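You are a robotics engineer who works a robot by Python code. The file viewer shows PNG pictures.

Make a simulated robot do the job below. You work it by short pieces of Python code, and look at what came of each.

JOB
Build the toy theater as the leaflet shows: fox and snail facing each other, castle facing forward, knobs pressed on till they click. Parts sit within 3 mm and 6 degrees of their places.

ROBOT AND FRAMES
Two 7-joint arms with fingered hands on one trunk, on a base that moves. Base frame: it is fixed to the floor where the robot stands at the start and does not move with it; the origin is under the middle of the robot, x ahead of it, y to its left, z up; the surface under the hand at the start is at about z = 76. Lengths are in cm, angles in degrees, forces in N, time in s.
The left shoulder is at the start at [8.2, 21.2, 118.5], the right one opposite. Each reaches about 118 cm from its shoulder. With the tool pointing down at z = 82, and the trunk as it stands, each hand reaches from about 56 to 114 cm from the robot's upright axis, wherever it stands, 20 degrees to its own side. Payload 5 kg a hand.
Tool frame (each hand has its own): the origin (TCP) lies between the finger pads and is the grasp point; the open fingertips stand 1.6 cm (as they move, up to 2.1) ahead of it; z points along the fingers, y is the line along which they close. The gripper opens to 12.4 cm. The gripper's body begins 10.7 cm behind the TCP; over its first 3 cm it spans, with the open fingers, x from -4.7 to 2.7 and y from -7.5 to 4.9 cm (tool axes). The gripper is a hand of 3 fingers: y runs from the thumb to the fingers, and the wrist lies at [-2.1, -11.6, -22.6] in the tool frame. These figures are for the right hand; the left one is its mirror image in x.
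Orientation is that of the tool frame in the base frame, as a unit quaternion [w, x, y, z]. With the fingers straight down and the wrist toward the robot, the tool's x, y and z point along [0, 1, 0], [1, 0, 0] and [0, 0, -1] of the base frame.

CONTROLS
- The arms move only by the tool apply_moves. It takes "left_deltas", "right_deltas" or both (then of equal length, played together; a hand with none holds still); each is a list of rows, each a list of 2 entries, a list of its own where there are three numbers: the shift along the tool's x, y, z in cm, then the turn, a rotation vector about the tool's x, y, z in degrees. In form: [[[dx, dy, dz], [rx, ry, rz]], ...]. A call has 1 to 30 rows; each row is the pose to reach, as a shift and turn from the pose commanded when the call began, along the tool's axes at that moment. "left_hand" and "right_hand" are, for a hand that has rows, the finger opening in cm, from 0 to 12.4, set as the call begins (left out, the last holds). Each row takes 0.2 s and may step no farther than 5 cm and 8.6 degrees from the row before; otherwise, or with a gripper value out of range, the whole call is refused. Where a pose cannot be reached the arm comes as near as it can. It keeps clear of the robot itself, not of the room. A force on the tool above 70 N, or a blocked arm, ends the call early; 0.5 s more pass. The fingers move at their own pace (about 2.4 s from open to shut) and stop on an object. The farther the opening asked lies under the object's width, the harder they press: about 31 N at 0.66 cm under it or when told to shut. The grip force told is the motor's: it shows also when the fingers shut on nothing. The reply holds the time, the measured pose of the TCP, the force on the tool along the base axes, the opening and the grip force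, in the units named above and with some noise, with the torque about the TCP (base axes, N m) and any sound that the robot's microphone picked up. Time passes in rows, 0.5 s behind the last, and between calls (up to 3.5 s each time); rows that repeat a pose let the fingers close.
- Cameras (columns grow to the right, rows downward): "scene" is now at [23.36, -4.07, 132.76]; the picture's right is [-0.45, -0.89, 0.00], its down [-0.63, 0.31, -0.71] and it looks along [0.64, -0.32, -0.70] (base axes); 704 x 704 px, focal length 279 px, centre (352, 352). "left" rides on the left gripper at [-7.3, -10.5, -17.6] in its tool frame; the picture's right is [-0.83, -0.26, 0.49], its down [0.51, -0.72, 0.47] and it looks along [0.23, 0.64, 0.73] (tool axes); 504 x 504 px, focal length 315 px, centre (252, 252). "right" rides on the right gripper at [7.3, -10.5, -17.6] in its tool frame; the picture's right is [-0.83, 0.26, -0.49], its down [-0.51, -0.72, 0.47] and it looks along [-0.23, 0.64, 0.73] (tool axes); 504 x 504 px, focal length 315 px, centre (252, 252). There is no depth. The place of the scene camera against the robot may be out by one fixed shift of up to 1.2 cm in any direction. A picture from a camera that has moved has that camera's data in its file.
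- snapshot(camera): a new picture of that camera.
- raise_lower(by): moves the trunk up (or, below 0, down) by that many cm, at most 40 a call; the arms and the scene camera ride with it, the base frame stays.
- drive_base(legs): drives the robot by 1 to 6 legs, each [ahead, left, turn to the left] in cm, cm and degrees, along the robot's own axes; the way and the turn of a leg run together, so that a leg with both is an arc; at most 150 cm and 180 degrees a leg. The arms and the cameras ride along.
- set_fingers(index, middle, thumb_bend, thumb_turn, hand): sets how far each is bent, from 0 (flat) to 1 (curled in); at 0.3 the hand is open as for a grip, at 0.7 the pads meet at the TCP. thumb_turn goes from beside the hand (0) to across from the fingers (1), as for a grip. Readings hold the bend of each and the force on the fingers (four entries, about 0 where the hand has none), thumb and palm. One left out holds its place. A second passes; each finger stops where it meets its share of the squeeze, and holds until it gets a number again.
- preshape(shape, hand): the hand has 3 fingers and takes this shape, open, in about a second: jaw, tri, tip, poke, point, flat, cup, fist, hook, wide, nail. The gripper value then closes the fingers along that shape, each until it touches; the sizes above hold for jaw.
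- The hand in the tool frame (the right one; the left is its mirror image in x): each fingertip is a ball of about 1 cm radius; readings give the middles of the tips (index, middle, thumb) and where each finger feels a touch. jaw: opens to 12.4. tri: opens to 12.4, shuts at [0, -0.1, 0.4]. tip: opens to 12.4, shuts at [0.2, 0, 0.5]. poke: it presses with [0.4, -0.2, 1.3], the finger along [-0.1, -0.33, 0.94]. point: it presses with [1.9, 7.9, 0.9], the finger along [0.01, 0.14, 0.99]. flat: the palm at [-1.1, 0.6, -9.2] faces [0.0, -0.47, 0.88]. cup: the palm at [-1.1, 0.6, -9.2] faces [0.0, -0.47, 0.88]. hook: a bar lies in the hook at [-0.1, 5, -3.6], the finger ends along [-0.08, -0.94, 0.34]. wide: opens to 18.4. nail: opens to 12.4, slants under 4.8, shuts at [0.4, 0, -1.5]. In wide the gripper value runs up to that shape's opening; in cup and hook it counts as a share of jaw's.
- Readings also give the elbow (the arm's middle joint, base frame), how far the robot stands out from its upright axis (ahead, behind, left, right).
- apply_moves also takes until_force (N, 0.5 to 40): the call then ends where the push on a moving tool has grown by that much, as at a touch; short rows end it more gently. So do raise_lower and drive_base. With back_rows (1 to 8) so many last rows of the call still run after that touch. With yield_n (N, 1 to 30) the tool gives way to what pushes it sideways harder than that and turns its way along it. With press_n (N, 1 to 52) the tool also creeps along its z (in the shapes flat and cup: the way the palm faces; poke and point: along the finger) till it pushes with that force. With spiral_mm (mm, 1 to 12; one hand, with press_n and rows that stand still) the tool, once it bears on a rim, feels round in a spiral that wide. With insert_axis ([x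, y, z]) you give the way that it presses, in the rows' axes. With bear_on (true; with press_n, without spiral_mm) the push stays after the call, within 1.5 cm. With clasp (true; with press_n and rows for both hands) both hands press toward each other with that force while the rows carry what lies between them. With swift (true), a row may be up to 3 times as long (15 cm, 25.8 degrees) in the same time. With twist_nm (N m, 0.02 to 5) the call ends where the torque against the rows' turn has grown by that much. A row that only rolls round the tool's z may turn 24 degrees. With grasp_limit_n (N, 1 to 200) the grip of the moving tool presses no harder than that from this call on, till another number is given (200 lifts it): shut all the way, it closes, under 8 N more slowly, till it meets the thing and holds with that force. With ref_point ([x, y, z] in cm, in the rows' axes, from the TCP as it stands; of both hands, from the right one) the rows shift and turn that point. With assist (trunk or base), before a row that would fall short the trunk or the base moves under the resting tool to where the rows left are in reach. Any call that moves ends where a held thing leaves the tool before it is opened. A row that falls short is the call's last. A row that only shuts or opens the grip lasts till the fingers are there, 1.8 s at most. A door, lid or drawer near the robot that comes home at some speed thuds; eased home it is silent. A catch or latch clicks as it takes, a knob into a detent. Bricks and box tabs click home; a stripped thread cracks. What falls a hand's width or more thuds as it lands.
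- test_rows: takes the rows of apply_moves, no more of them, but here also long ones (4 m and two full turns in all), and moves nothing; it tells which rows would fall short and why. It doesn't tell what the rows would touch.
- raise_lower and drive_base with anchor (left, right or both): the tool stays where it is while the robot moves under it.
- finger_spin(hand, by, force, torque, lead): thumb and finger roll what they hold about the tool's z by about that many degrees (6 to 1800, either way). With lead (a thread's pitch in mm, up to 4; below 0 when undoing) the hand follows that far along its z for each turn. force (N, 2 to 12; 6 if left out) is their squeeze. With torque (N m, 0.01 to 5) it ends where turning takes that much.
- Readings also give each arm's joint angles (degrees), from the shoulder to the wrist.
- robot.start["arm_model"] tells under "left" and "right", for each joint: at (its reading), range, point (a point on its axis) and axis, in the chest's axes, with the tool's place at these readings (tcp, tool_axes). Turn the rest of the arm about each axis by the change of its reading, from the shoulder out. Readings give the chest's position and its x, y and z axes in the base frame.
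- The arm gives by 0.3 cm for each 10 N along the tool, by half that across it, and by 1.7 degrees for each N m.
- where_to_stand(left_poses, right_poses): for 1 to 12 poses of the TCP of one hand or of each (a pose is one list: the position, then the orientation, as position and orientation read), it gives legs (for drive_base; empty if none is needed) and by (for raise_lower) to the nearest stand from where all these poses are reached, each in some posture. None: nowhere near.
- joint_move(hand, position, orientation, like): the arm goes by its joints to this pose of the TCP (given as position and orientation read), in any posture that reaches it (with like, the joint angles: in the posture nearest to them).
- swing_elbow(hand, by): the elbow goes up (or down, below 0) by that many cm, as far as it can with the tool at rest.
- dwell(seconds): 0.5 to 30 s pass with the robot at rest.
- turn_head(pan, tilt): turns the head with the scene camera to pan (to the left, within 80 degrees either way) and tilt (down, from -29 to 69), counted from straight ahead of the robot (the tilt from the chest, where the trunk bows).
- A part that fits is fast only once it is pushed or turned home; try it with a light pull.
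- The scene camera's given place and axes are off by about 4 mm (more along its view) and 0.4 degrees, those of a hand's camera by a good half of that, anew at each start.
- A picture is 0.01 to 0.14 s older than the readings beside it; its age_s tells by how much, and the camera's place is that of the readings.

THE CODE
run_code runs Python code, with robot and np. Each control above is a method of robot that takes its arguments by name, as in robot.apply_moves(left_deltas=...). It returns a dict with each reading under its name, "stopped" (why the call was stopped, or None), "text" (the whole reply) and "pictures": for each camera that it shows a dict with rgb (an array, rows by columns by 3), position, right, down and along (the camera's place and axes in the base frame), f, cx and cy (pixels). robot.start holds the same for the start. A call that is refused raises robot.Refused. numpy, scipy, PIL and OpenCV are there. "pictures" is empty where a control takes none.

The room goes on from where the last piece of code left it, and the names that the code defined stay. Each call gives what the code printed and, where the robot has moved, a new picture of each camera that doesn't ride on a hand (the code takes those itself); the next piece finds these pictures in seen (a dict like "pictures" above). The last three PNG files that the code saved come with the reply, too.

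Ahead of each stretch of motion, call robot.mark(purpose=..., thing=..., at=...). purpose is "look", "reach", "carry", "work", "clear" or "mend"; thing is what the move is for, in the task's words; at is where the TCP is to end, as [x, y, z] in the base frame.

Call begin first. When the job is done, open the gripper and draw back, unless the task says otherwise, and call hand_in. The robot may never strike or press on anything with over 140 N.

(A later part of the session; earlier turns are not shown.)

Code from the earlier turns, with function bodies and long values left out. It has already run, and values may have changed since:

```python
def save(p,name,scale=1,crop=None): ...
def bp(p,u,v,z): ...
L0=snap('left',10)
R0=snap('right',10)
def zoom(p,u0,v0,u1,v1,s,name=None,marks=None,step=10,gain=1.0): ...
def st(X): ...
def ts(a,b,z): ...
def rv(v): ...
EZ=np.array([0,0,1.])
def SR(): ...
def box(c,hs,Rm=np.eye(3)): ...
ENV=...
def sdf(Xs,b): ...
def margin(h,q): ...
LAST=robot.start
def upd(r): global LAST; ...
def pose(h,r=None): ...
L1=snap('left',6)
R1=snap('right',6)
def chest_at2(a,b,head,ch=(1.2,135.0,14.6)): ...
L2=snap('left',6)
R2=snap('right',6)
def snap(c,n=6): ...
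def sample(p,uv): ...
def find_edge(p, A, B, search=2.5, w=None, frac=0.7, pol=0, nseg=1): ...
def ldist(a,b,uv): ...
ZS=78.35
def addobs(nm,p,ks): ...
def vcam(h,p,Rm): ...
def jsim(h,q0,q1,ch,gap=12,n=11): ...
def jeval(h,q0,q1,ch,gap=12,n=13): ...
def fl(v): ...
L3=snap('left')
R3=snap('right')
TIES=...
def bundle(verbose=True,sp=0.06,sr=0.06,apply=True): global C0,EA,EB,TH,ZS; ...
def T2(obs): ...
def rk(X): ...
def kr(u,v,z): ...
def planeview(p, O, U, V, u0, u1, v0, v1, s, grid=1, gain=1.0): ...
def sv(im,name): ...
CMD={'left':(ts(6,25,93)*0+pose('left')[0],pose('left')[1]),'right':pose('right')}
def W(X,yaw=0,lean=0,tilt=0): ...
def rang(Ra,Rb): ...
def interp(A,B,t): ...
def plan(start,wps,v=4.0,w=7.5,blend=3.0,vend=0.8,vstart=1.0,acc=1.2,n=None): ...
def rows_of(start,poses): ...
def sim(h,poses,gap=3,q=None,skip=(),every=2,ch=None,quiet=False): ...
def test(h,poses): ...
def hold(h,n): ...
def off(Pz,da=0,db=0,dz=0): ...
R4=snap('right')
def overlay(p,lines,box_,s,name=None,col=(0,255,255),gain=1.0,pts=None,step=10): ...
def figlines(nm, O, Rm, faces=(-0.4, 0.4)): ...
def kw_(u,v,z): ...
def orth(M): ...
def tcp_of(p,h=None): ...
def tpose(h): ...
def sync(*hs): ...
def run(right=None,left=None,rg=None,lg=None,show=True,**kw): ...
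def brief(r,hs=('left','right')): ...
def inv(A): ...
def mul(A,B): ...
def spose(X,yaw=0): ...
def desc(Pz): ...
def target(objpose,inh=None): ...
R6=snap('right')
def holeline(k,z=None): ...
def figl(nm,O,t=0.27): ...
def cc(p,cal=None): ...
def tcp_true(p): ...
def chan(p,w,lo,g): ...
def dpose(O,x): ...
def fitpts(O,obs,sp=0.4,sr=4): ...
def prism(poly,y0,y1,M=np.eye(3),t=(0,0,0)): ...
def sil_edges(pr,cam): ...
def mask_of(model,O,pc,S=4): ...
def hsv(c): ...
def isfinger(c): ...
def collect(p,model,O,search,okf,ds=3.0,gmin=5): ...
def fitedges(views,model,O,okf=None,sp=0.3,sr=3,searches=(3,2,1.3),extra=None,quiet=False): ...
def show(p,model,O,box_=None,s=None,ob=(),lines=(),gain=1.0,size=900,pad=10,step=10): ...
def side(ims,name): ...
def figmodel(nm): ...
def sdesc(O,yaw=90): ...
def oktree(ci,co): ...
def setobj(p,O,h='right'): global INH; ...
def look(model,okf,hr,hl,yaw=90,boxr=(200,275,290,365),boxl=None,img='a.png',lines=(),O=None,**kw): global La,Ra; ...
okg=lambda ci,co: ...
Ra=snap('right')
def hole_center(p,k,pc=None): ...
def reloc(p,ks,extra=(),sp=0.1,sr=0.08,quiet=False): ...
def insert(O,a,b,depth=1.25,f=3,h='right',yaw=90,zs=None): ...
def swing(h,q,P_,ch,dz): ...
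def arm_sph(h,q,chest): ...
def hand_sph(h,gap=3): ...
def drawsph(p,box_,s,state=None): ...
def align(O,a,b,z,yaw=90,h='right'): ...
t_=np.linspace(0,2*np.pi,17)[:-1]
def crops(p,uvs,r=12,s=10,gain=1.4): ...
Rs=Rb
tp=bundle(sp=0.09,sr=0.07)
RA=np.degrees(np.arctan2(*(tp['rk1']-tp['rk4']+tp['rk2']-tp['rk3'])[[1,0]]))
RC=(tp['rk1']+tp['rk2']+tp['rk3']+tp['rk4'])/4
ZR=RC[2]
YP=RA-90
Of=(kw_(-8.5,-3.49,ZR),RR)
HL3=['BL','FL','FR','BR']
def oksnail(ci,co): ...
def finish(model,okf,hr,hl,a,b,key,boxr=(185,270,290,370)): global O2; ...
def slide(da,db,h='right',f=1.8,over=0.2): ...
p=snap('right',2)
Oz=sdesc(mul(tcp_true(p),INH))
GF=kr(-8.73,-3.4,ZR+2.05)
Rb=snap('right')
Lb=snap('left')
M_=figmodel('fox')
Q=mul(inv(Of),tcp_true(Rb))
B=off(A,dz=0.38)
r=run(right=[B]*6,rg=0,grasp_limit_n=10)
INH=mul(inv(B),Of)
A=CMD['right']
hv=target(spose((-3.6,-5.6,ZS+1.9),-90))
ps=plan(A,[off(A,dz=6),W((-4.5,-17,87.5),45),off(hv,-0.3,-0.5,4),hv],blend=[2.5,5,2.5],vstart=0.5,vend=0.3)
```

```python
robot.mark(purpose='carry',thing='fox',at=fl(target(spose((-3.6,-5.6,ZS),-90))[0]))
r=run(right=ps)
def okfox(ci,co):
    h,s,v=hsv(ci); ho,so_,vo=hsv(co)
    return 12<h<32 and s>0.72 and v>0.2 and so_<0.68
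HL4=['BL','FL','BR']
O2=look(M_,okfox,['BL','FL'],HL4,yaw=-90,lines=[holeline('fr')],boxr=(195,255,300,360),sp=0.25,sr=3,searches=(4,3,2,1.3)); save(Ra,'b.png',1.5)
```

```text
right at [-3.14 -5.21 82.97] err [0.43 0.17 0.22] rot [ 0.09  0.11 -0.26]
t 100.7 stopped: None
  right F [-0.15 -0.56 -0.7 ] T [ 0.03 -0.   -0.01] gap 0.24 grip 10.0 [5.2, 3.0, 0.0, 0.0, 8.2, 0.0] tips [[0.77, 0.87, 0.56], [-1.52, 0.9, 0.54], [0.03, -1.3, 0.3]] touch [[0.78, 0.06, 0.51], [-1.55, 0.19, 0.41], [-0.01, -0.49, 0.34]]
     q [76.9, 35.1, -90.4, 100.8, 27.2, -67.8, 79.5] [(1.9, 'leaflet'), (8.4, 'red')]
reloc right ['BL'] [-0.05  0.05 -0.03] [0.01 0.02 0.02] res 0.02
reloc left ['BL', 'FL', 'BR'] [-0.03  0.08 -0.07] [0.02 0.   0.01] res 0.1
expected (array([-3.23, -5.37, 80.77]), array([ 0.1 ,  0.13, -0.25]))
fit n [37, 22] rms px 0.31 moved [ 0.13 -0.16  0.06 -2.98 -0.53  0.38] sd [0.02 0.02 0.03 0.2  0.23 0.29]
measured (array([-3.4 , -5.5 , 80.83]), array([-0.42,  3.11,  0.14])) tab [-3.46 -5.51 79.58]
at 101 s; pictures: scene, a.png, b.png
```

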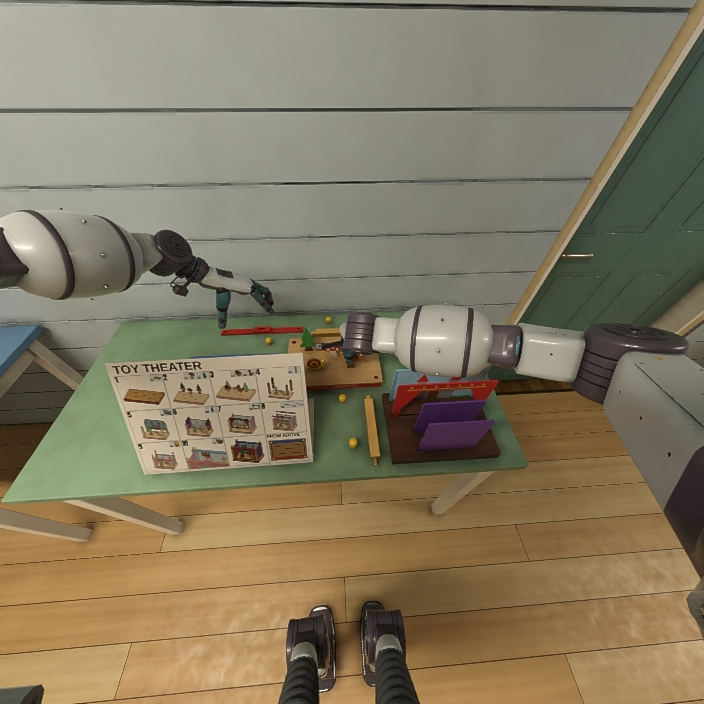

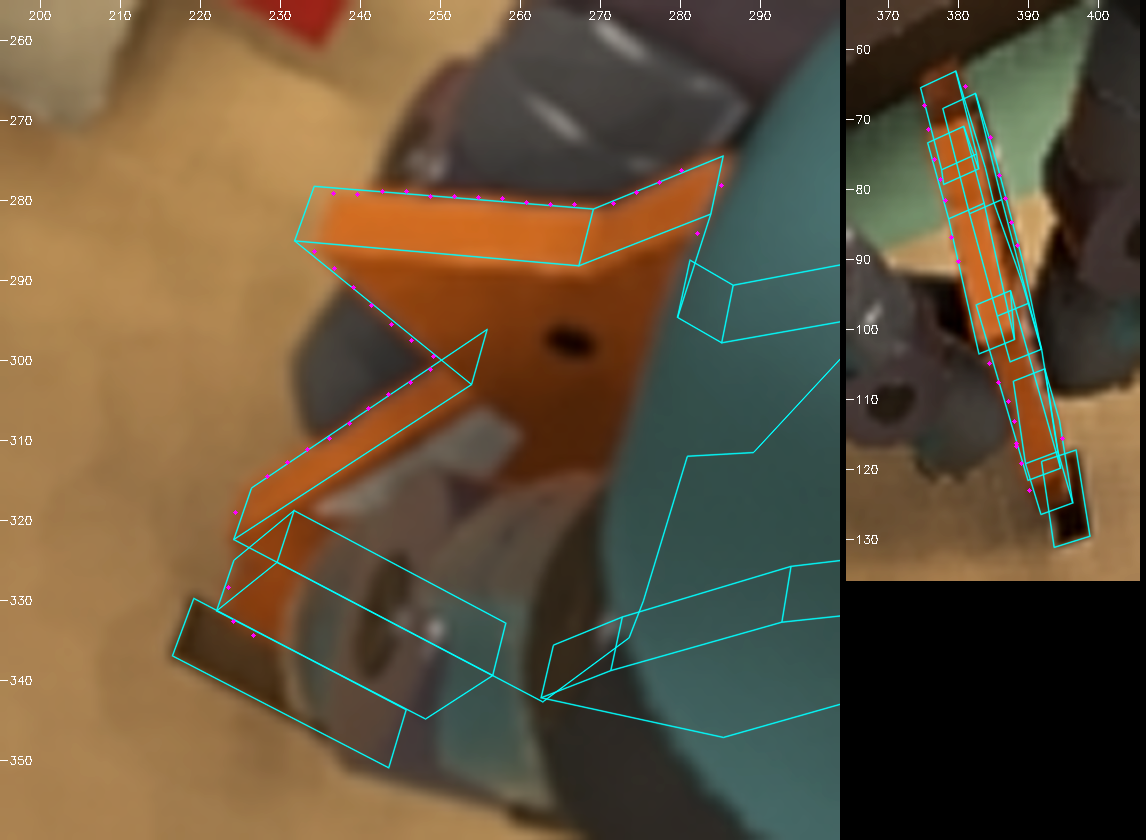

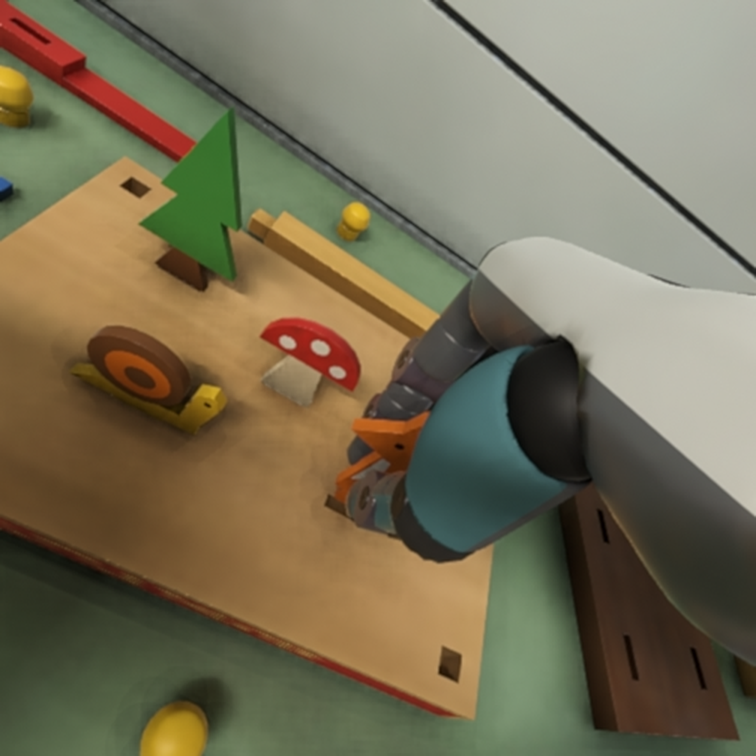

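```python
def finish(model,okf,hr,hl,a,b,key,boxr=(185,270,290,370),yaw=90):
    global O2
    O2=look(model,okf,hr,hl,yaw=yaw,lines=[holeline(key)],sp=0.1,sr=1.2,searches=(2,1.5,1.2),img='a.png',boxr=boxr)
    e=sdesc(O2,yaw)
    if np.abs(e[0][:2]-[a,b]).max()<0.3 and np.abs(e[1]).max()<2:
        setobj(Ra,O2); r=insert(O2,a+0.15*(e[0][0]-a),b+0.15*(e[0][1]-b),yaw=yaw)
        O2=look(model,okf,hr,hl,yaw=yaw,lines=[holeline(key)],sp=0.15,sr=2,searches=(2.5,1.5,1.2),img='b.png',boxr=boxr)
setobj(Ra,O2); r=run(right=plan(CMD['right'],[target((ts(-3.58,-5.6,ZS+1.6),SR()@rv([0,0.7,0])@rv([0,0,-90])))],v=1,w=3,vend=0.2,vstart=0.5,n=4))
finish(M_,okfox,['BL','FR'],HL4,-3.6,-5.6,'fr',(195,255,300,360),-90)
```

```text
right at [-3.55 -5.55 82.25] err [-0.08 -0.27 -0.15] rot [0.18 0.   0.12]
t 101.9 stopped: None
  right F [-0.17  0.58 -0.3 ] T [ 0.01  0.   -0.03] gap 0.24 grip 10.0 [5.4, 2.9, 0.0, 0.1, 8.1, 0.0] tips [[0.77, 0.87, 0.56], [-1.52, 0.9, 0.54], [0.03, -1.3, 0.3]] touch [[0.86, 0.09, 0.53], [-1.46, 0.09, 0.41], [-0.04, -0.46, 0.28]]
     q [75.4, 36.0, -90.5, 102.1, 23.0, -67.1, 81.6] [(2.0, 'leaflet'), (7.3, 'red')]
reloc right ['BL', 'FR'] [-0.07  0.05  0.02] [-0.01  0.03  0.06] res 0.06
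reloc left ['BL', 'FL', 'BR'] [-0.02  0.08 -0.05] [ 0.02  0.   -0.02] res 0.06
expected (array([-3.73, -5.81, 80.15]), array([0.17, 0.73, 0.18]))
fit n [35, 37] rms px 0.31 moved [-0.01 -0.02  0.01  0.05 -0.1  -0.58] sd [0.02 0.01 0.02 0.16 0.23 0.28]
measured (array([-3.76, -5.8 , 80.15]), array([ 0.06,  0.68, -0.39])) tab [-3.77 -5.8  78.9 ]
right at [-3.53 -5.32 82.18] err [-0.01 -0.    1.74] rot [-0.07  0.08 -0.43]
t 103.1 stopped: stopped in row 4 (right hand): the force on the tool changed by as much as was asked; the commanded pose now lies on the row's line, as far along as the tool got
  * stopped in row 4 (right hand) the force on the tool changed by as much as was asked; the commanded pose now lies on the row's line, as far along as the tool got
  right F [ 0.51  0.04 -0.2 ] T [ 0.01  0.01 -0.02] gap 0.23 grip 9.8 [5.6, 2.5, 0.0, 0.0, 8.0, 0.0] tips [[0.77, 0.87, 0.56], [-1.52, 0.9, 0.54], [0.03, -1.3, 0.3]] touch [[0.73, 0.07, 0.48], [-1.54, 0.11, 0.38], [-0.02, -0.56, 0.42]]
     q [75.0, 35.6, -90.3, 101.8, 22.2, -67.1, 81.8] [(1.8, 'leaflet'), (7.0, 'red')]
reloc right ['BL', 'FR'] [ 0.05  0.07 -0.08] [0.02 0.   0.02] res 0.02
reloc left ['BL', 'FL', 'BR'] [-0.02  0.09 -0.06] [ 0.02  0.   -0.02] res 0.07
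expected (array([-3.59, -5.55, 79.99]), array([-0.05,  0.08, -0.41]))
fit n [36, 32] rms px 0.34 moved [-0.02 -0.05  0.01 -1.6   0.11  0.31] sd [0.02 0.01 0.02 0.19 0.23 0.29]
measured (array([-3.64, -5.54, 80.  ]), array([ 0.06,  1.68, -0.1 ])) tab [-3.68 -5.53 78.75]
at 103 s; pictures: scene, a.png, b.png
```

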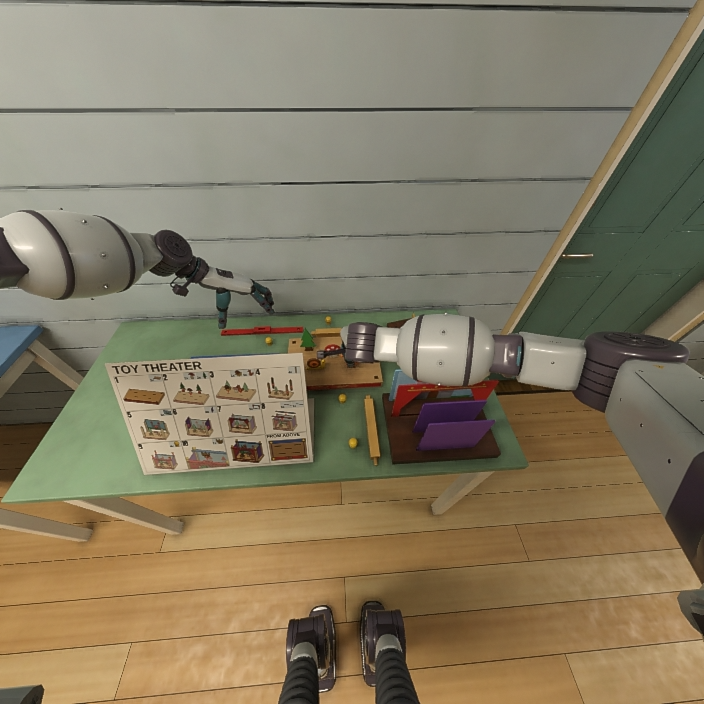

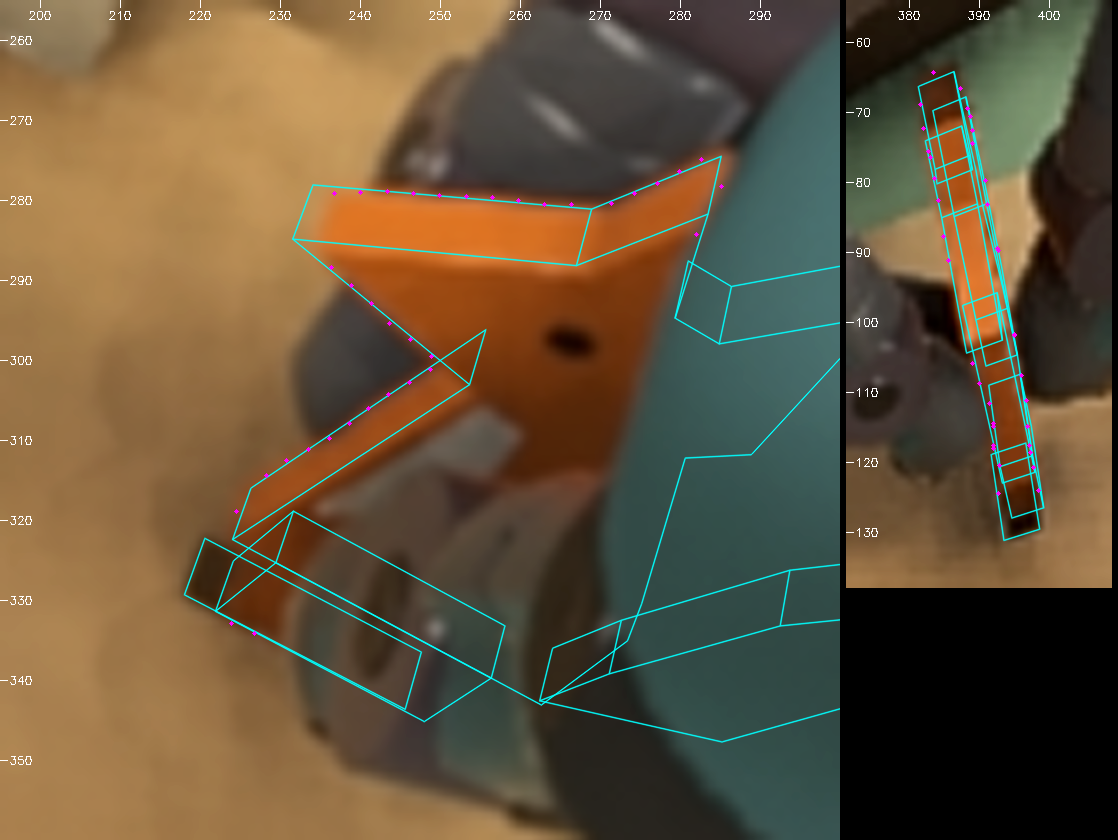

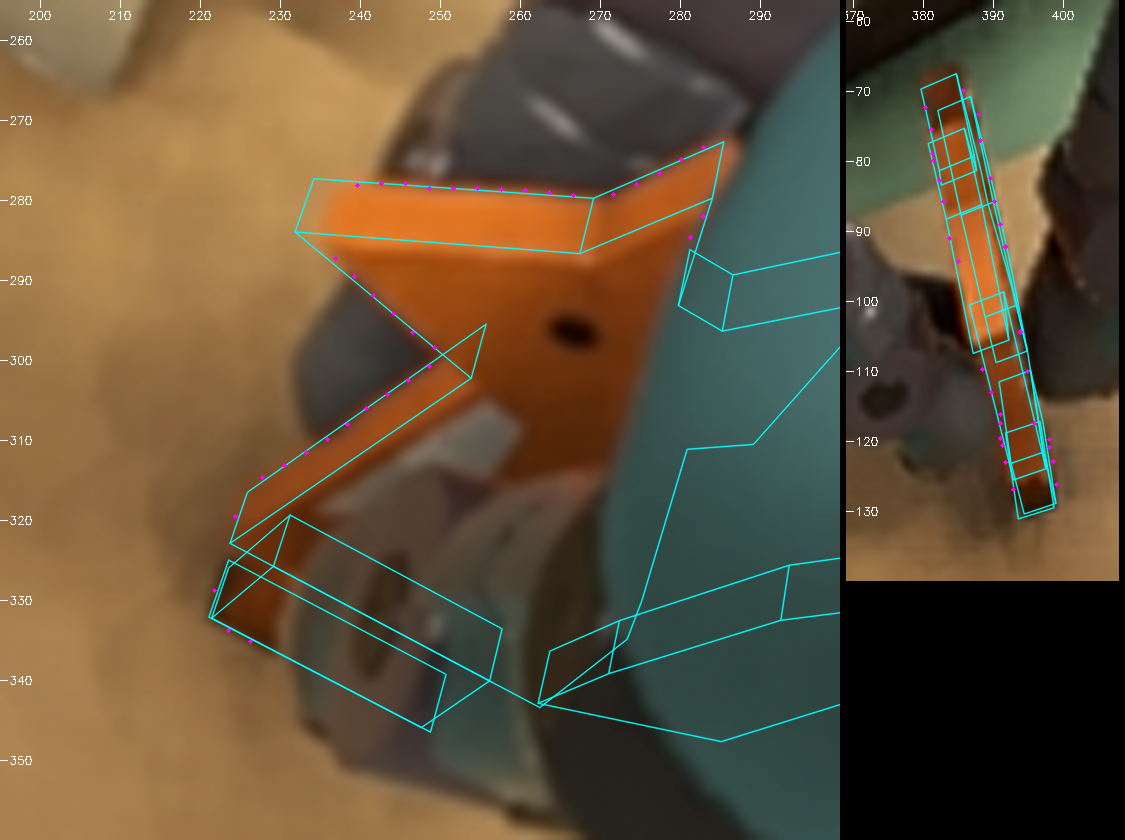

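```python
r=slide(0.04,-0.06,over=0.2)
O2=look(M_,okfox,['BL','FR'],HL4,yaw=-90,lines=[holeline('fr')],sp=0.15,sr=2,searches=(2.5,1.5,1.2),img='a.png',boxr=(195,255,300,360))
if O2[0][2]<79.8:
    setobj(Ra,O2); A=CMD['right']; dd=O2[0][2]-ZS+0.3
    r=run(right=[off(A,0,0,-d) for d in np.linspace(0,dd,5)[1:]],until_force=4)
    O2=look(M_,okfox,['BL','FR'],HL4,yaw=-90,lines=[holeline('fr')],sp=0.15,sr=2,searches=(2.5,1.5,1.2),img='a.png',boxr=(195,255,300,360))
```

```text
right at [-3.39 -5.34 81.52] err [ 0.1   0.04 -0.66] rot [ 0.   -0.05 -0.09]
t 105.5 stopped: None
  right F [0.1  0.03 0.3 ] T [ 0.01 -0.01 -0.03] gap 0.22 grip 10.0 [5.5, 2.6, 0.0, 0.1, 8.1, 0.0] tips [[0.77, 0.87, 0.56], [-1.52, 0.9, 0.54], [0.03, -1.3, 0.3]] touch [[0.78, 0.11, 0.36], [-1.54, 0.1, 0.43], [-0.02, -0.51, 0.44]]
     q [74.6, 35.5, -90.3, 101.3, 21.7, -66.6, 81.8] [(1.7, 'stage'), (6.5, 'red')]
reloc right ['BL', 'FR'] [-0.04  0.05  0.05] [-0.02  0.02  0.07] res 0.08
reloc left ['BL', 'FL', 'BR'] [-0.02  0.09 -0.05] [ 0.02  0.   -0.02] res 0.07
expected (array([-3.53, -5.6 , 79.45]), array([-0.09,  0.05, -0.45]))
fit n [31, 24] rms px 0.31 moved [ 0.02 -0.02  0.06 -2.27 -0.2   0.3 ] sd [0.02 0.02 0.02 0.23 0.2  0.33]
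measured (array([-3.55, -5.61, 79.51]), array([-0.28,  2.32, -0.15])) tab [-3.6  -5.62 78.26]
right at [-3.35 -5.23 80.82] err [0.08 0.05 0.39] rot [ 0.15 -0.02 -0.  ]
t 107.0 stopped: stopped in row 4 (right hand): the force on the tool changed by as much as was asked; the commanded pose now lies on the row's line, as far along as the tool got
  * stopped in row 4 (right hand) the force on the tool changed by as much as was asked; the commanded pose now lies on the row's line, as far along as the tool got
  right F [-0.23 -0.28 -0.7 ] T [ 0.02 -0.    0.05] gap 0.22 grip 10.4 [5.8, 2.7, 0.0, 0.0, 8.8, 0.0] tips [[0.77, 0.87, 0.56], [-1.52, 0.9, 0.54], [0.1, -1.33, 0.33]] touch [[0.79, 0.22, 0.37], [-1.51, 0.08, 0.31], [0.06, -0.48, 0.44]]
     q [73.9, 35.3, -90.1, 100.7, 21.2, -66.3, 81.8] [(1.0, 'stage'), (5.9, 'red')]
reloc right ['BL', 'FR'] [-0.09 -0.02  0.06] [-0.05  0.04  0.07] res 0.08
reloc left ['BL', 'FL', 'BR'] [-0.02  0.08 -0.07] [ 0.02  0.   -0.  ] res 0.08
expected (array([-3.56, -5.59, 78.84]), array([-0.19,  2.33, -0.09]))
fit n [35, 24] rms px 0.31 moved [-0.03 -0.04  0.1  -0.79 -0.32  0.19] sd [0.02 0.02 0.02 0.28 0.25 0.27]
measured (array([-3.6 , -5.56, 78.94]), array([-0.5 ,  3.13,  0.11])) tab [-3.67 -5.57 77.69]
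at 107 s; pictures: scene, a.png
```

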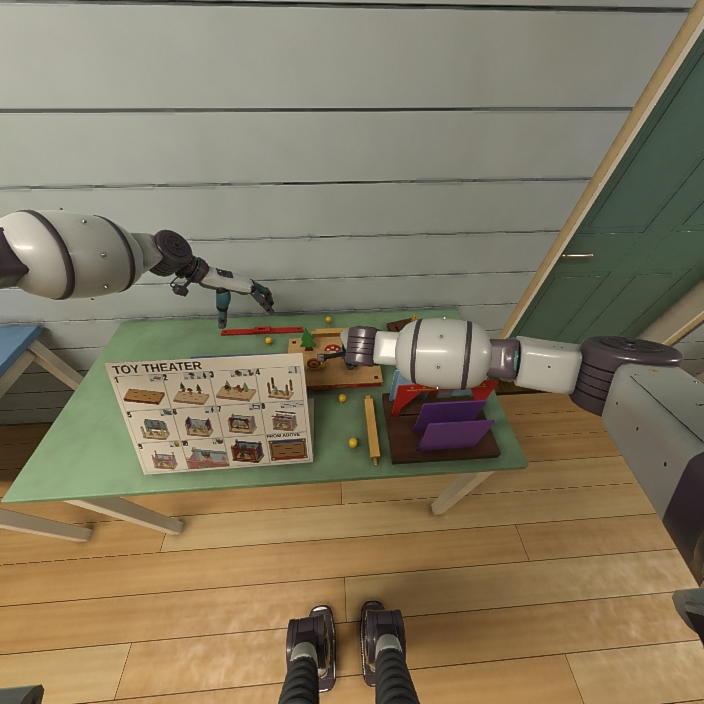

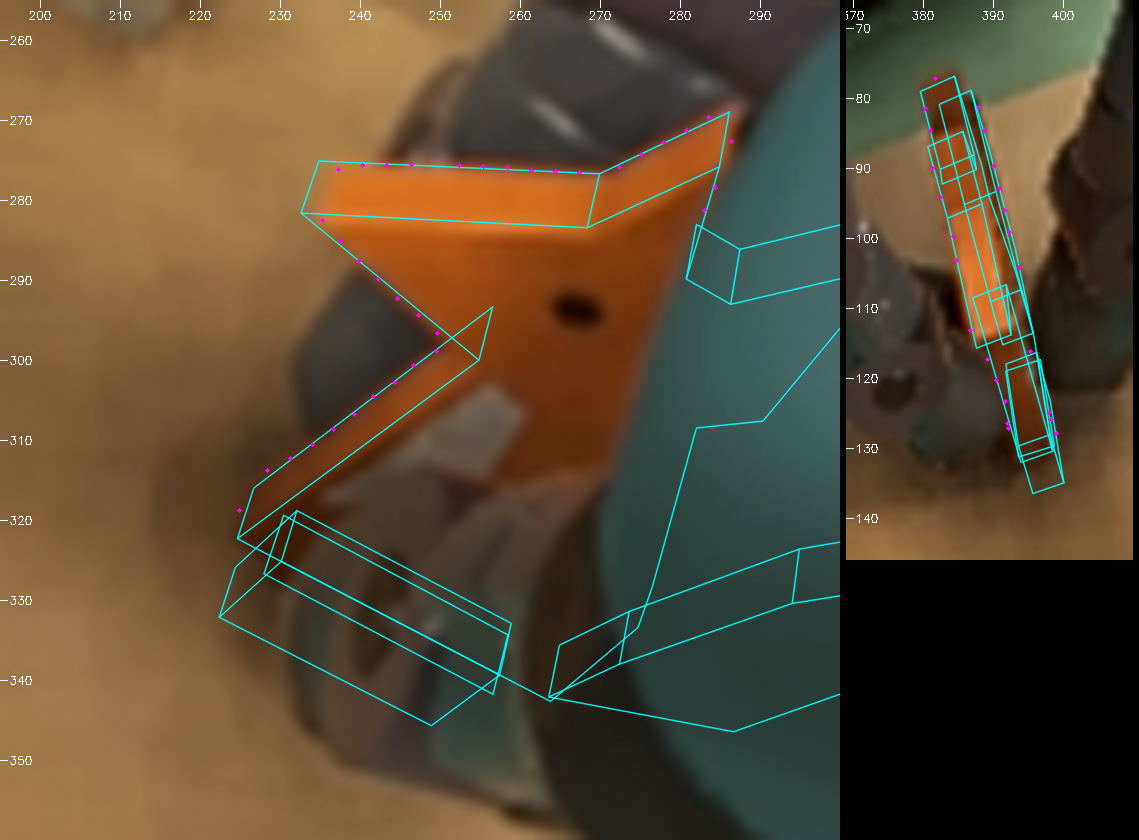

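```python
A=CMD['right']
r=run(right=[off(A,-0.12,-0.02,-0.05),off(A,-0.17,-0.03,-0.2),off(A,-0.17,-0.03,-0.4)],until_force=3.5)
O2=look(M_,okfox,['BL','FR'],HL4,yaw=-90,lines=[holeline('fr')],sp=0.15,sr=2,searches=(2.5,1.5,1.2),img=None,O=O2)
side(crops(Rs,[(345,76),(182,72)],16,14,1.5)+crops(R3,[(188,352)],16,14,1.2),'a.png')
side(crops(L3,[(421,402),(277,230),(489,80)],18,13,1.5),'b.png')
side(crops(R6,[(196,217)],20,11,1.3)+crops(R4,[(100,492),(263,225)],20,11,1.3),'c.png')
```

```text
right at [-3.52 -5.29 80.77] err [-0.01 -0.02  0.35] rot [-0.03  0.03  0.03]
t 108.3 stopped: stopped in row 3 (right hand): the force on the tool changed by as much as was asked; the commanded pose now lies on the row's line, as far along as the tool got
  * stopped in row 3 (right hand) the force on the tool changed by as much as was asked; the commanded pose now lies on the row's line, as far along as the tool got
  right F [-0.17  0.58  0.6 ] T [ 0.02 -0.04  0.01] gap 0.22 grip 10.1 [6.0, 2.9, 0.0, 0.0, 8.7, 0.1] tips [[0.77, 0.87, 0.56], [-1.52, 0.9, 0.54], [0.1, -1.33, 0.33]] touch [[0.84, 0.24, 0.53], [-1.51, 0.14, 0.4], [0.08, -0.4, 0.4]]
     q [73.7, 35.3, -90.0, 100.8, 21.0, -66.3, 81.8] [(0.9, 'stage'), (5.8, 'red')]
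reloc right ['BL', 'FR'] [-0.03  0.    0.02] [-0.02  0.01  0.03] res 0.03
reloc left ['BL', 'FL', 'BR'] [-0.02  0.08 -0.04] [ 0.02  0.   -0.02] res 0.05
expected (array([-3.6 , -5.56, 78.94]), array([-0.5 ,  3.13,  0.11]))
fit n [33, 28] rms px 0.32 moved [ 0.05 -0.04 -0.06  2.38 -0.57 -0.43] sd [0.02 0.02 0.03 0.24 0.24 0.3 ]
measured (array([-3.64, -5.61, 78.88]), array([-1.08,  0.74, -0.3 ])) tab [-3.65 -5.64 77.63]
at 108 s; pictures: scene, a.png, b.png, c.png
```

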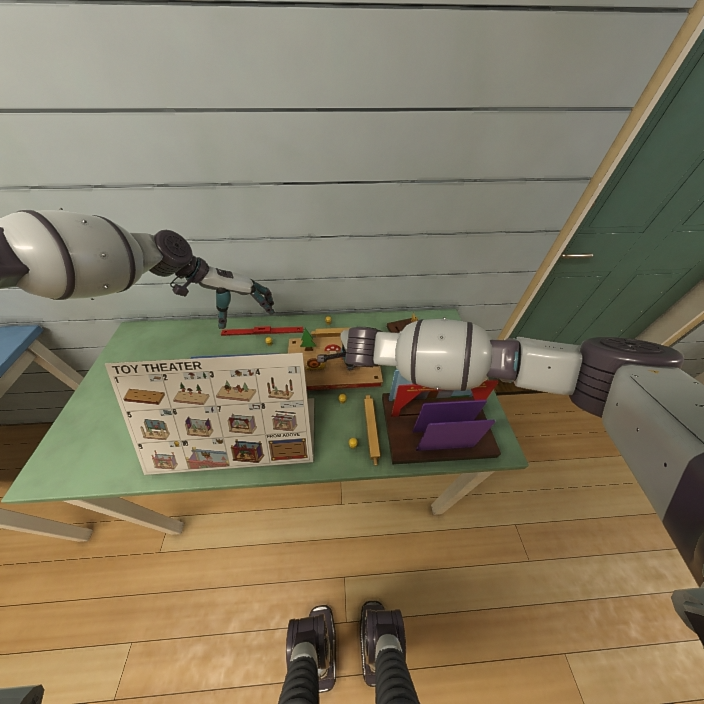

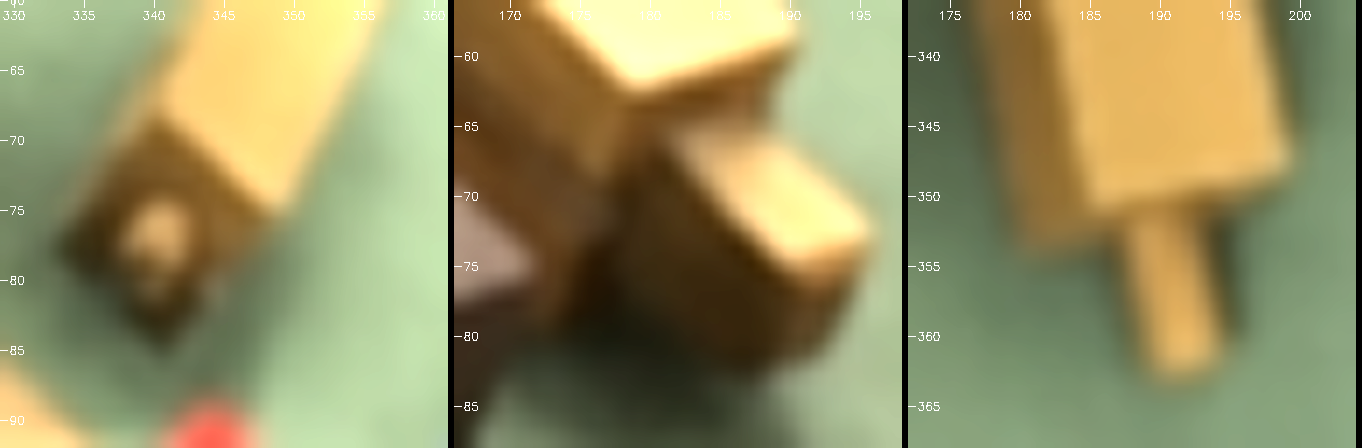

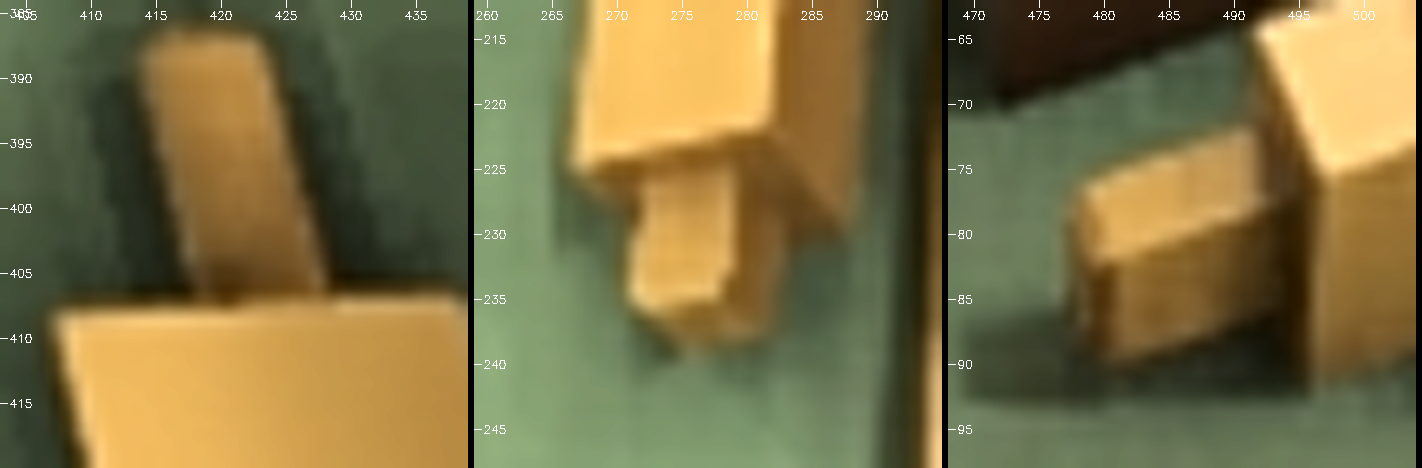

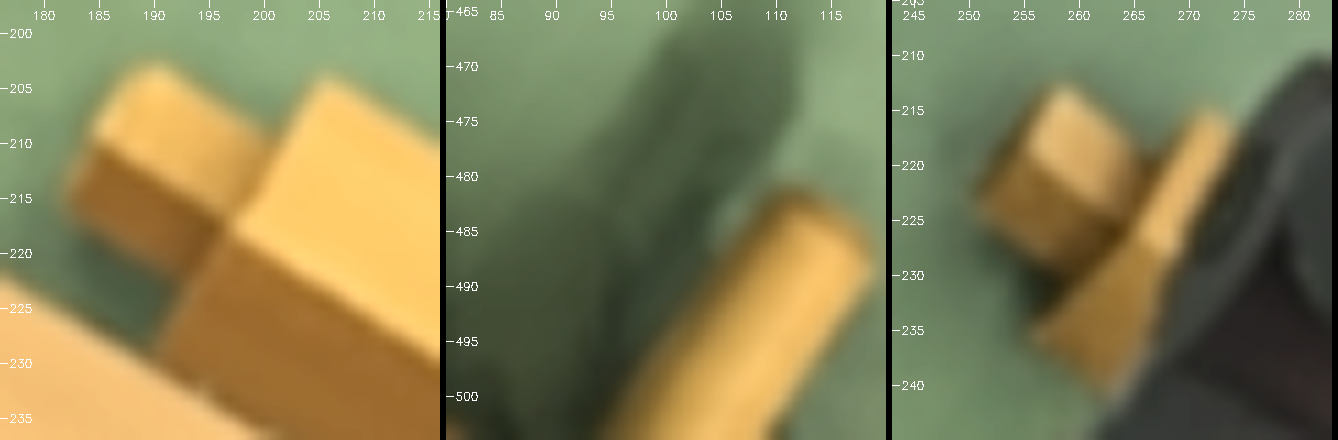

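```python
for p in (L3,R3,R4,R6,R0,L0,L1,L2,R1,R2): p.pop('adj',None)
reloc(L3,['BL','BR','FR','tl','tr','m','fl','fr']);reloc(R6,['BL','tl','fl','fr']);reloc(L2,['BR','tl','tr','m','fl']);reloc(L1,['BL','FL','tl']);reloc(L0,['BL','tl']);reloc(R0,['BL','BR','FL','tl','tr','m','fl','fr']);reloc(R1,['BL','BR','FL','tl','tr','m','fl','fr'])
reloc(R3,[],extra=[(ts(*tp[k]),uv) for k in ('rk1','rk2','rk3','rk4') for n,p,uv in TIES[k] if n=='R3']);reloc(R4,[],extra=[(ts(*tp[k]),uv) for k in ('rk1','rk2','rk3','rk4') for n,p,uv in TIES[k] if n=='R4'])
print('P2 body top front',T2([(L3,281.6,222),(R6,197,217.7)]))
print('P2 body top back',T2([(L3,266.3,225),(R6,205.6,203.4)]))
print('P2 body bottom front',T2([(L3,287.5,230.3),(R6,189.5,229.5)]))
print('P2 tenon top front',T2([(L3,278.2,235.2),(R6,184,209.6)]))
print('P2 tenon top back',T2([(L3,270.7,236),(R6,189.3,202.3)]))
print('P1 body top left',T2([(L3,496.8,76.2),(Rs,191.3,58.8)]))
print('P1 body top right',T2([(L3,491.5,63.8),(Rs,179,63)]))
print('P1 tenon top left',T2([(L3,479.5,82.3),(Rs,195.7,73)]))
print('P1 tenon top right',T2([(L3,478.2,76.3),(Rs,190,75.3)]))
print('P3 top front',T2([(L3,438.7,406.7),(Rs,340.3,68)]))
print('P3 top back',T2([(L3,407,408),(Rs,349.5,75.7)]))
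print('P3 pin end',T2([(L3,418.6,387.5),(Rs,339.6,78.3)]))
print('P4 tenon end left',T2([(R3,165.7,254.7),(R4,266,227)]),'right',T2([(R3,179,254.2),(R4,271.5,214.3)]))
for nm,p,uvs in [('P4',R3,[(165.7,254.7),(179,254.2),(199.7,348),(185,351.2)]),('P1',R0,[(31,279),(46.5,293.3),(150.3,221.7),(138.5,211.3)])]:
    print(nm,[st(bp(cc(p),*uv,78.4)) for uv in uvs])
zoom(L1,255,300,375,365,11,'a.png'); zoom(L2,300,305,425,385,11,'b.png')
```

```text
reloc left ['BL', 'BR', 'FR', 'tl', 'tr', 'm', 'fl', 'fr'] [-0.05 -0.01  0.03] [ 0.02  0.02 -0.03] res 0.15
reloc right ['BL', 'tl', 'fl', 'fr'] [-0.03  0.05 -0.  ] [ 0.02 -0.    0.01] res 0.1
reloc left ['BR', 'tl', 'tr', 'm', 'fl'] [ 0.04  0.04 -0.03] [ 0.03 -0.02  0.01] res 0.07
reloc left ['BL', 'FL', 'tl'] [-0.07  0.02  0.01] [ 0.01  0.03 -0.  ] res 0.1
reloc left ['BL', 'tl'] [0.03 0.04 0.02] [ 0.02 -0.02  0.01] res 0.02
reloc right ['BL', 'BR', 'FL', 'tl', 'tr', 'm', 'fl', 'fr'] [-0.03  0.04 -0.01] [-0.    0.02  0.05] res 0.11
reloc right ['BL', 'BR', 'FL', 'tl', 'tr', 'm', 'fl', 'fr'] [-0.05  0.03  0.  ] [0.04 0.03 0.01] res 0.09
reloc right [] [-0.    0.01 -0.07] [ 0.04 -0.05  0.09] res 0.58
reloc right [] [-0.11 -0.15 -0.08] [-0.03  0.04 -0.02] res 0.2
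P2 body top front (array([12.4 ,  6.06, 78.14]), np.float64(0.1))
P2 body top back (array([14.82,  6.03, 78.18]), np.float64(0.1))
P2 body bottom front (array([12.48,  6.01, 75.79]), np.float64(0.3))
P2 tenon top front (array([13.16,  7.63, 77.33]), np.float64(0.1))
P2 tenon top back (array([14.33,  7.58, 77.45]), np.float64(0.2))
P1 body top left (array([-15.26,  -8.78,  78.15]), np.float64(0.1))
P1 body top right (array([-15.22, -11.33,  78.17]), np.float64(0.4))
P1 tenon top left (array([-13.72,  -9.51,  77.57]), np.float64(0.3))
P1 tenon top right (array([-13.77, -10.69,  77.56]), np.float64(0.1))
P3 top front (array([-3.58, 28.45, 78.12]), np.float64(0.3))
P3 top back (array([-1.18, 28.74, 78.2 ]), np.float64(0.3))
P3 pin end (array([-2.26, 26.9 , 77.15]), np.float64(0.4))
P4 tenon end left (array([ 16.04, -40.35,  78.38]), np.float64(0.6)) right (array([ 16.44, -42.85,  78.32]), np.float64(0.2))
P4 [array([ 16.1, -40.4,  78.4]), array([ 16.42, -42.84,  78.4 ]), array([ -0.48, -44.77,  78.4 ]), array([ -0.78, -42.29,  78.4 ])]
P1 [array([-32.33,  -8.92,  78.4 ]), array([-32.34, -11.31,  78.4 ]), array([-15.33, -11.27,  78.4 ]), array([-15.42,  -8.93,  78.4 ])]
at 108 s; pictures: a.png, b.png
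```

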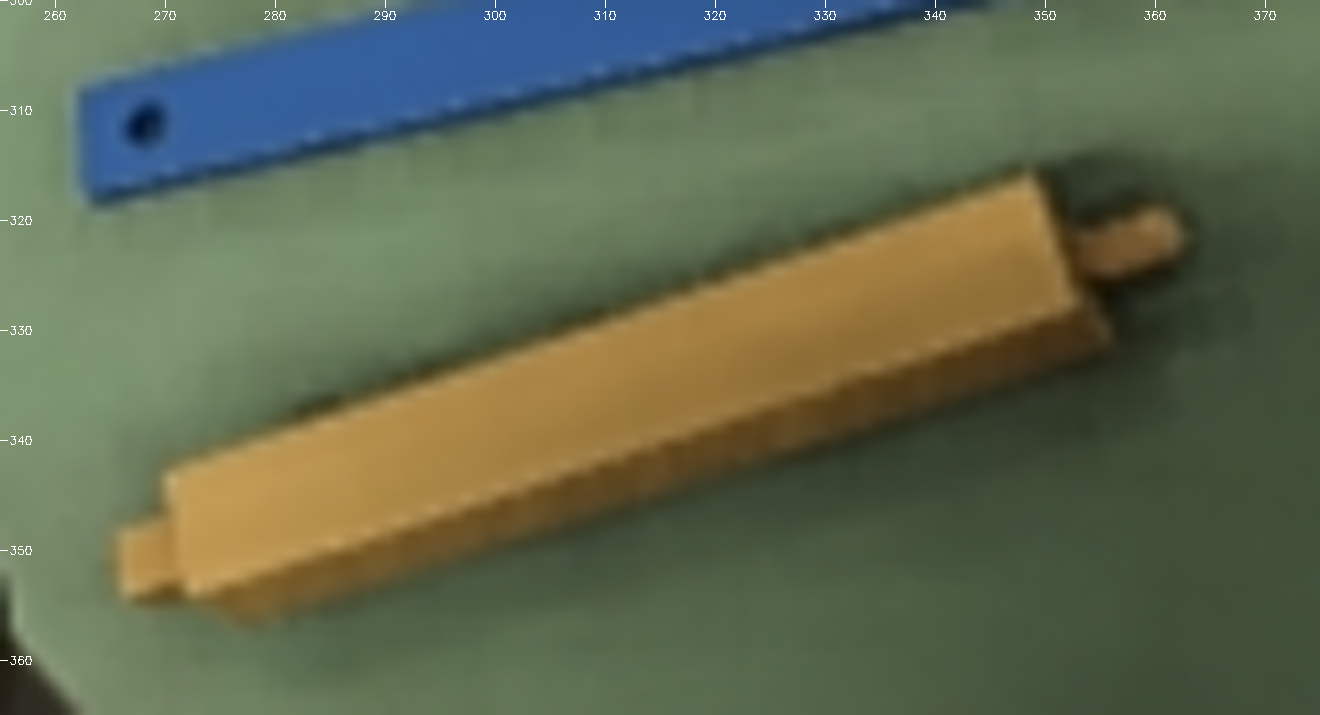

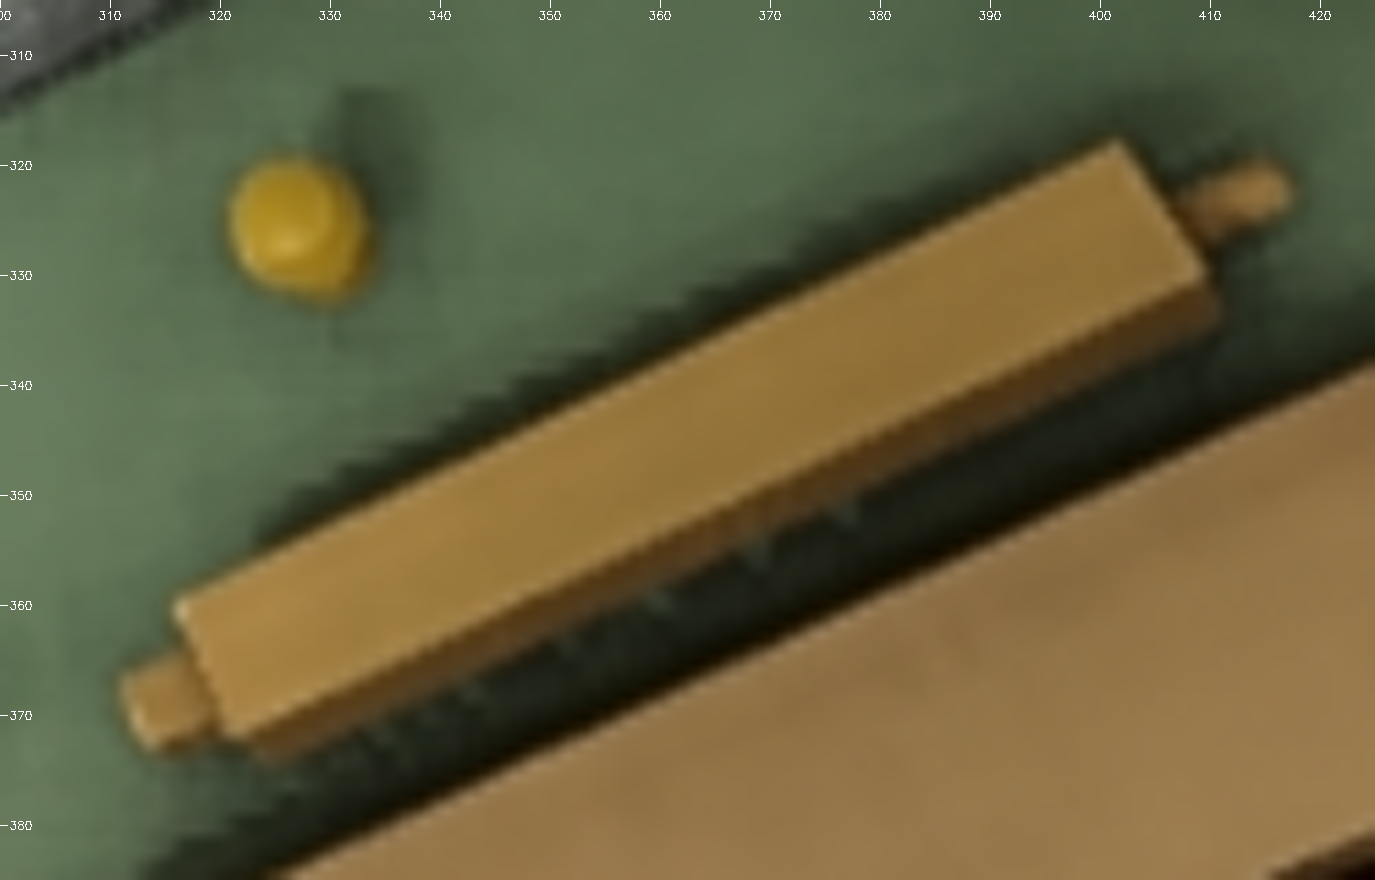

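```python
ZT=75.82
ENV['table']=box([-6,5,ZT-2],[30.5,54,2]); ENV['stage']=box([0,0,ZS-1.4],[10,15,1.4]); ENV['frack']=box([RC[0],RC[1],ZR-0.9],[12.5,6,0.9],rv([0,0,RA]))
ENV['leaflet']=box([-24.6,26.8,89.2],[0.6,21.1,15.3],rv([0,29.5,0]))
ENV['lstand']=box([-20,27,76],[7,23,0.4]); ENV['lrib']=box([-21,27,83],[5,15,7])
for k,(a,b,hw,ht) in {'tl':(4.2,8,2.7,10.5),'tr':(4.2,-8,2.7,10.5),'mush':(1,0,2.7,5.8),'snail':(-3.6,5.6,3.3,4.7),'fox':(-3.6,-5.6,3.5,6.8)}.items(): ENV[k]=box([a,b,ZS+ht/2],[0.3,hw,ht/2])
ENV['crown']=box(kr(8.5,-3.5,ZR+2.1),[2.6,0.3,2.1],rv([0,0,RA]))
def lie(a,b,az): 
    z=np.array([np.cos(np.radians(az)),np.sin(np.radians(az)),0]); return (ts(a,b,ZT+1.2),SR()@np.stack([np.cross(EZ,z),EZ,z],1))
POST={'P1':lie(-15.24,-10.1,180),'P2':lie(13.62,6.04,-90),'P3':lie(-4.3,45.5,-83.5),'P4':lie(16.3,-41.65,186.6)}
COR={'FL':spose((-8.2,13.2,ZS),0),'FR':spose((-8.2,-13.2,ZS),90),'BR':spose((8.2,-13.2,ZS),180),'BL':spose((8.2,13.2,ZS),-90)}
circ=np.c_[np.cos(t_),np.sin(t_)]; Mz=np.array([[1,0,0],[0,0,-1],[0,1,0]])  # prism y -> object z
sq=lambda h_: np.array([[h_,h_],[-h_,h_],[-h_,-h_],[h_,-h_]])
PM=[prism(sq(1.2),0,17.0,Mz),prism(sq(0.575),-1.55,0,Mz),prism(0.4*circ[::2],17.0,18.9,Mz)]
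def okwood(ci,co):
    h,s,v=hsv(ci); ho,so_,vo=hsv(co); return 25<h<50 and s>0.4 and 70<ho<140 and not (so_<0.15)
for nm,vs in {'P1':[R0,R1,L3,Rs],'P2':[L2,L3,R6],'P3':[L1,L0,L3],'P4':[R3,Rs]}.items():
    Q,ob=fitedges(vs,PM,POST[nm],okwood,sp=np.array([0.3,0.1,0.3]),sr=np.array([0.2,1.5,0.2]),searches=(3,2,1.3))
    z=SR().T@Q[1][:,2]; print(nm,st(Q[0]),np.degrees(np.arctan2(z[1],z[0])),st(Q[0]+Q[1]@[0,0,17])); POST[nm]=lie(*st(Q[0])[:2],np.degrees(np.arctan2(z[1],z[0])))
def grasp(h,s,phi,g,hy=0.55):
    # tool pose in the post frame; hy: height of the fingers' mean centre over the post's axis
    zt=np.array([0,-np.cos(np.radians(phi)),-np.sin(np.radians(phi))]); yt=np.array([s,0,0.]); Rm=np.stack([np.cross(yt,zt),yt,zt],1)
    mid=np.array([-0.36 if h=='right' else 0.36,-0.1,0.48])
    return (np.array([0,hy,g])-Rm@mid,Rm)
def hclear(h,Pz,gap,skip=()):
    H=hand_sph(h,gap); H=np.vstack([H,[[-2.1 if h=='right' else 2.1,-11.6,-22.6,4.8]]]); X=st(H[:,:3]@Pz[1].T+Pz[0])
    return min((round(float((sdf(X,b)-H[:,3]).min()),1),k) for k,b in ENV.items() if k not in skip)
for h in ('right','left'):
  for s in (1,-1):
    for phi,g in ((20,8),(20,12)):
        Gp=grasp(h,s,phi,g)
        print(h,s,phi,g,'x',Gp[1][2,0].round(1),'pick',{k:hclear(h,mul(v,Gp),4.0,('table',)) for k,v in POST.items()},'\n      place',{k:hclear(h,mul(v,Gp),4.0) for k,v in COR.items()})
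```

```text
fit n [51, 42, 5, 21] rms px 0.16 moved [-0.08 -0.01  0.04  0.13 -0.04  0.08] sd [0.01 0.02 0.02 0.17 0.08 0.19]
P1 [-15.28 -10.02  77.01] 179.9644606498246 [-32.28 -10.01  76.97]
fit n [47, 58, 34] rms px 0.2 moved [-0.03 -0.03  0.02  0.02 -0.27  0.01] sd [0.02 0.03 0.02 0.15 0.1  0.19]
P2 [13.59  6.02 76.99] -90.27286351441133 [ 13.5  -10.98  76.98]
fit n [61, 64, 41] rms px 0.18 moved [-0.24 -0.12  0.02 -0.05  0.76  0.22] sd [0.02 0.04 0.02 0.16 0.08 0.18]
P3 [-4.54 45.45 76.9 ] -82.7393462235135 [-2.39 28.59 76.92]
fit n [73, 86] rms px 0.15 moved [-0.01  0.15 -0.16 -0.07 -0.18  0.01] sd [0.01 0.03 0.01 0.13 0.03 0.14]
P4 [ 16.46 -41.62  77.17] -173.58332660811112 [ -0.44 -43.52  77.19]
right 1 20 8 x -0.9 pick {'P1': (-0.7, 'prack'), 'P2': (-0.7, 'stage'), 'P3': (-0.6, 'leaflet'), 'P4': (3.6, 'frack')} 
      place {'FL': (-5.6, 'lrib'), 'FR': (-2.9, 'red'), 'BR': (1.7, 'tr'), 'BL': (-8.1, 'wall')}
right 1 20 12 x -0.9 pick {'P1': (-0.7, 'prack'), 'P2': (-0.7, 'stage'), 'P3': (-0.2, 'leaflet'), 'P4': (3.1, 'frack')} 
      place {'FL': (-4.2, 'leaflet'), 'FR': (-1.6, 'sky'), 'BR': (2.0, 'wall'), 'BL': (-8.1, 'wall')}
right -1 20 8 x 0.9 pick {'P1': (0.2, 'prack'), 'P2': (-3.3, 'wall'), 'P3': (4.3, 'lstand'), 'P4': (1.7, 'frack')} 
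      place {'FL': (1.6, 'lrib'), 'FR': (-2.8, 'sky'), 'BR': (2.1, 'tr'), 'BL': (-9.3, 'wall')}
right -1 20 12 x 0.9 pick {'P1': (0.1, 'pur1'), 'P2': (-3.3, 'wall'), 'P3': (4.7, 'lstand'), 'P4': (1.4, 'frack')} 
      place {'FL': (1.7, 'lrib'), 'FR': (-2.0, 'sky'), 'BR': (2.6, 'tr'), 'BL': (-9.3, 'wall')}
left 1 20 8 x -0.9 pick {'P1': (-0.7, 'prack'), 'P2': (-0.8, 'stage'), 'P3': (-1.5, 'leaflet'), 'P4': (3.4, 'frack')} 
      place {'FL': (-3.0, 'leaflet'), 'FR': (-4.3, 'pur1'), 'BR': (1.7, 'tr'), 'BL': (-9.3, 'wall')}
left 1 20 12 x -0.9 pick {'P1': (-0.7, 'prack'), 'P2': (-0.8, 'stage'), 'P3': (-1.1, 'leaflet'), 'P4': (3.0, 'frack')} 
      place {'FL': (-4.9, 'leaflet'), 'FR': (-1.7, 'red'), 'BR': (2.0, 'wall'), 'BL': (-9.3, 'wall')}
left -1 20 8 x 0.9 pick {'P1': (-0.6, 'pur1'), 'P2': (-3.3, 'wall'), 'P3': (4.3, 'lstand'), 'P4': (1.7, 'frack')} 
      place {'FL': (1.6, 'lrib'), 'FR': (-2.8, 'sky'), 'BR': (2.3, 'tr'), 'BL': (-8.1, 'wall')}
left -1 20 12 x 0.9 pick {'P1': (0.2, 'prack'), 'P2': (-3.3, 'wall'), 'P3': (4.7, 'lstand'), 'P4': (1.4, 'frack')} 
      place {'FL': (1.7, 'lrib'), 'FR': (-1.9, 'sky'), 'BR': (2.5, 'tr'), 'BL': (-8.1, 'wall')}
at 108 s; pictures: none, as the robot has not moved
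```

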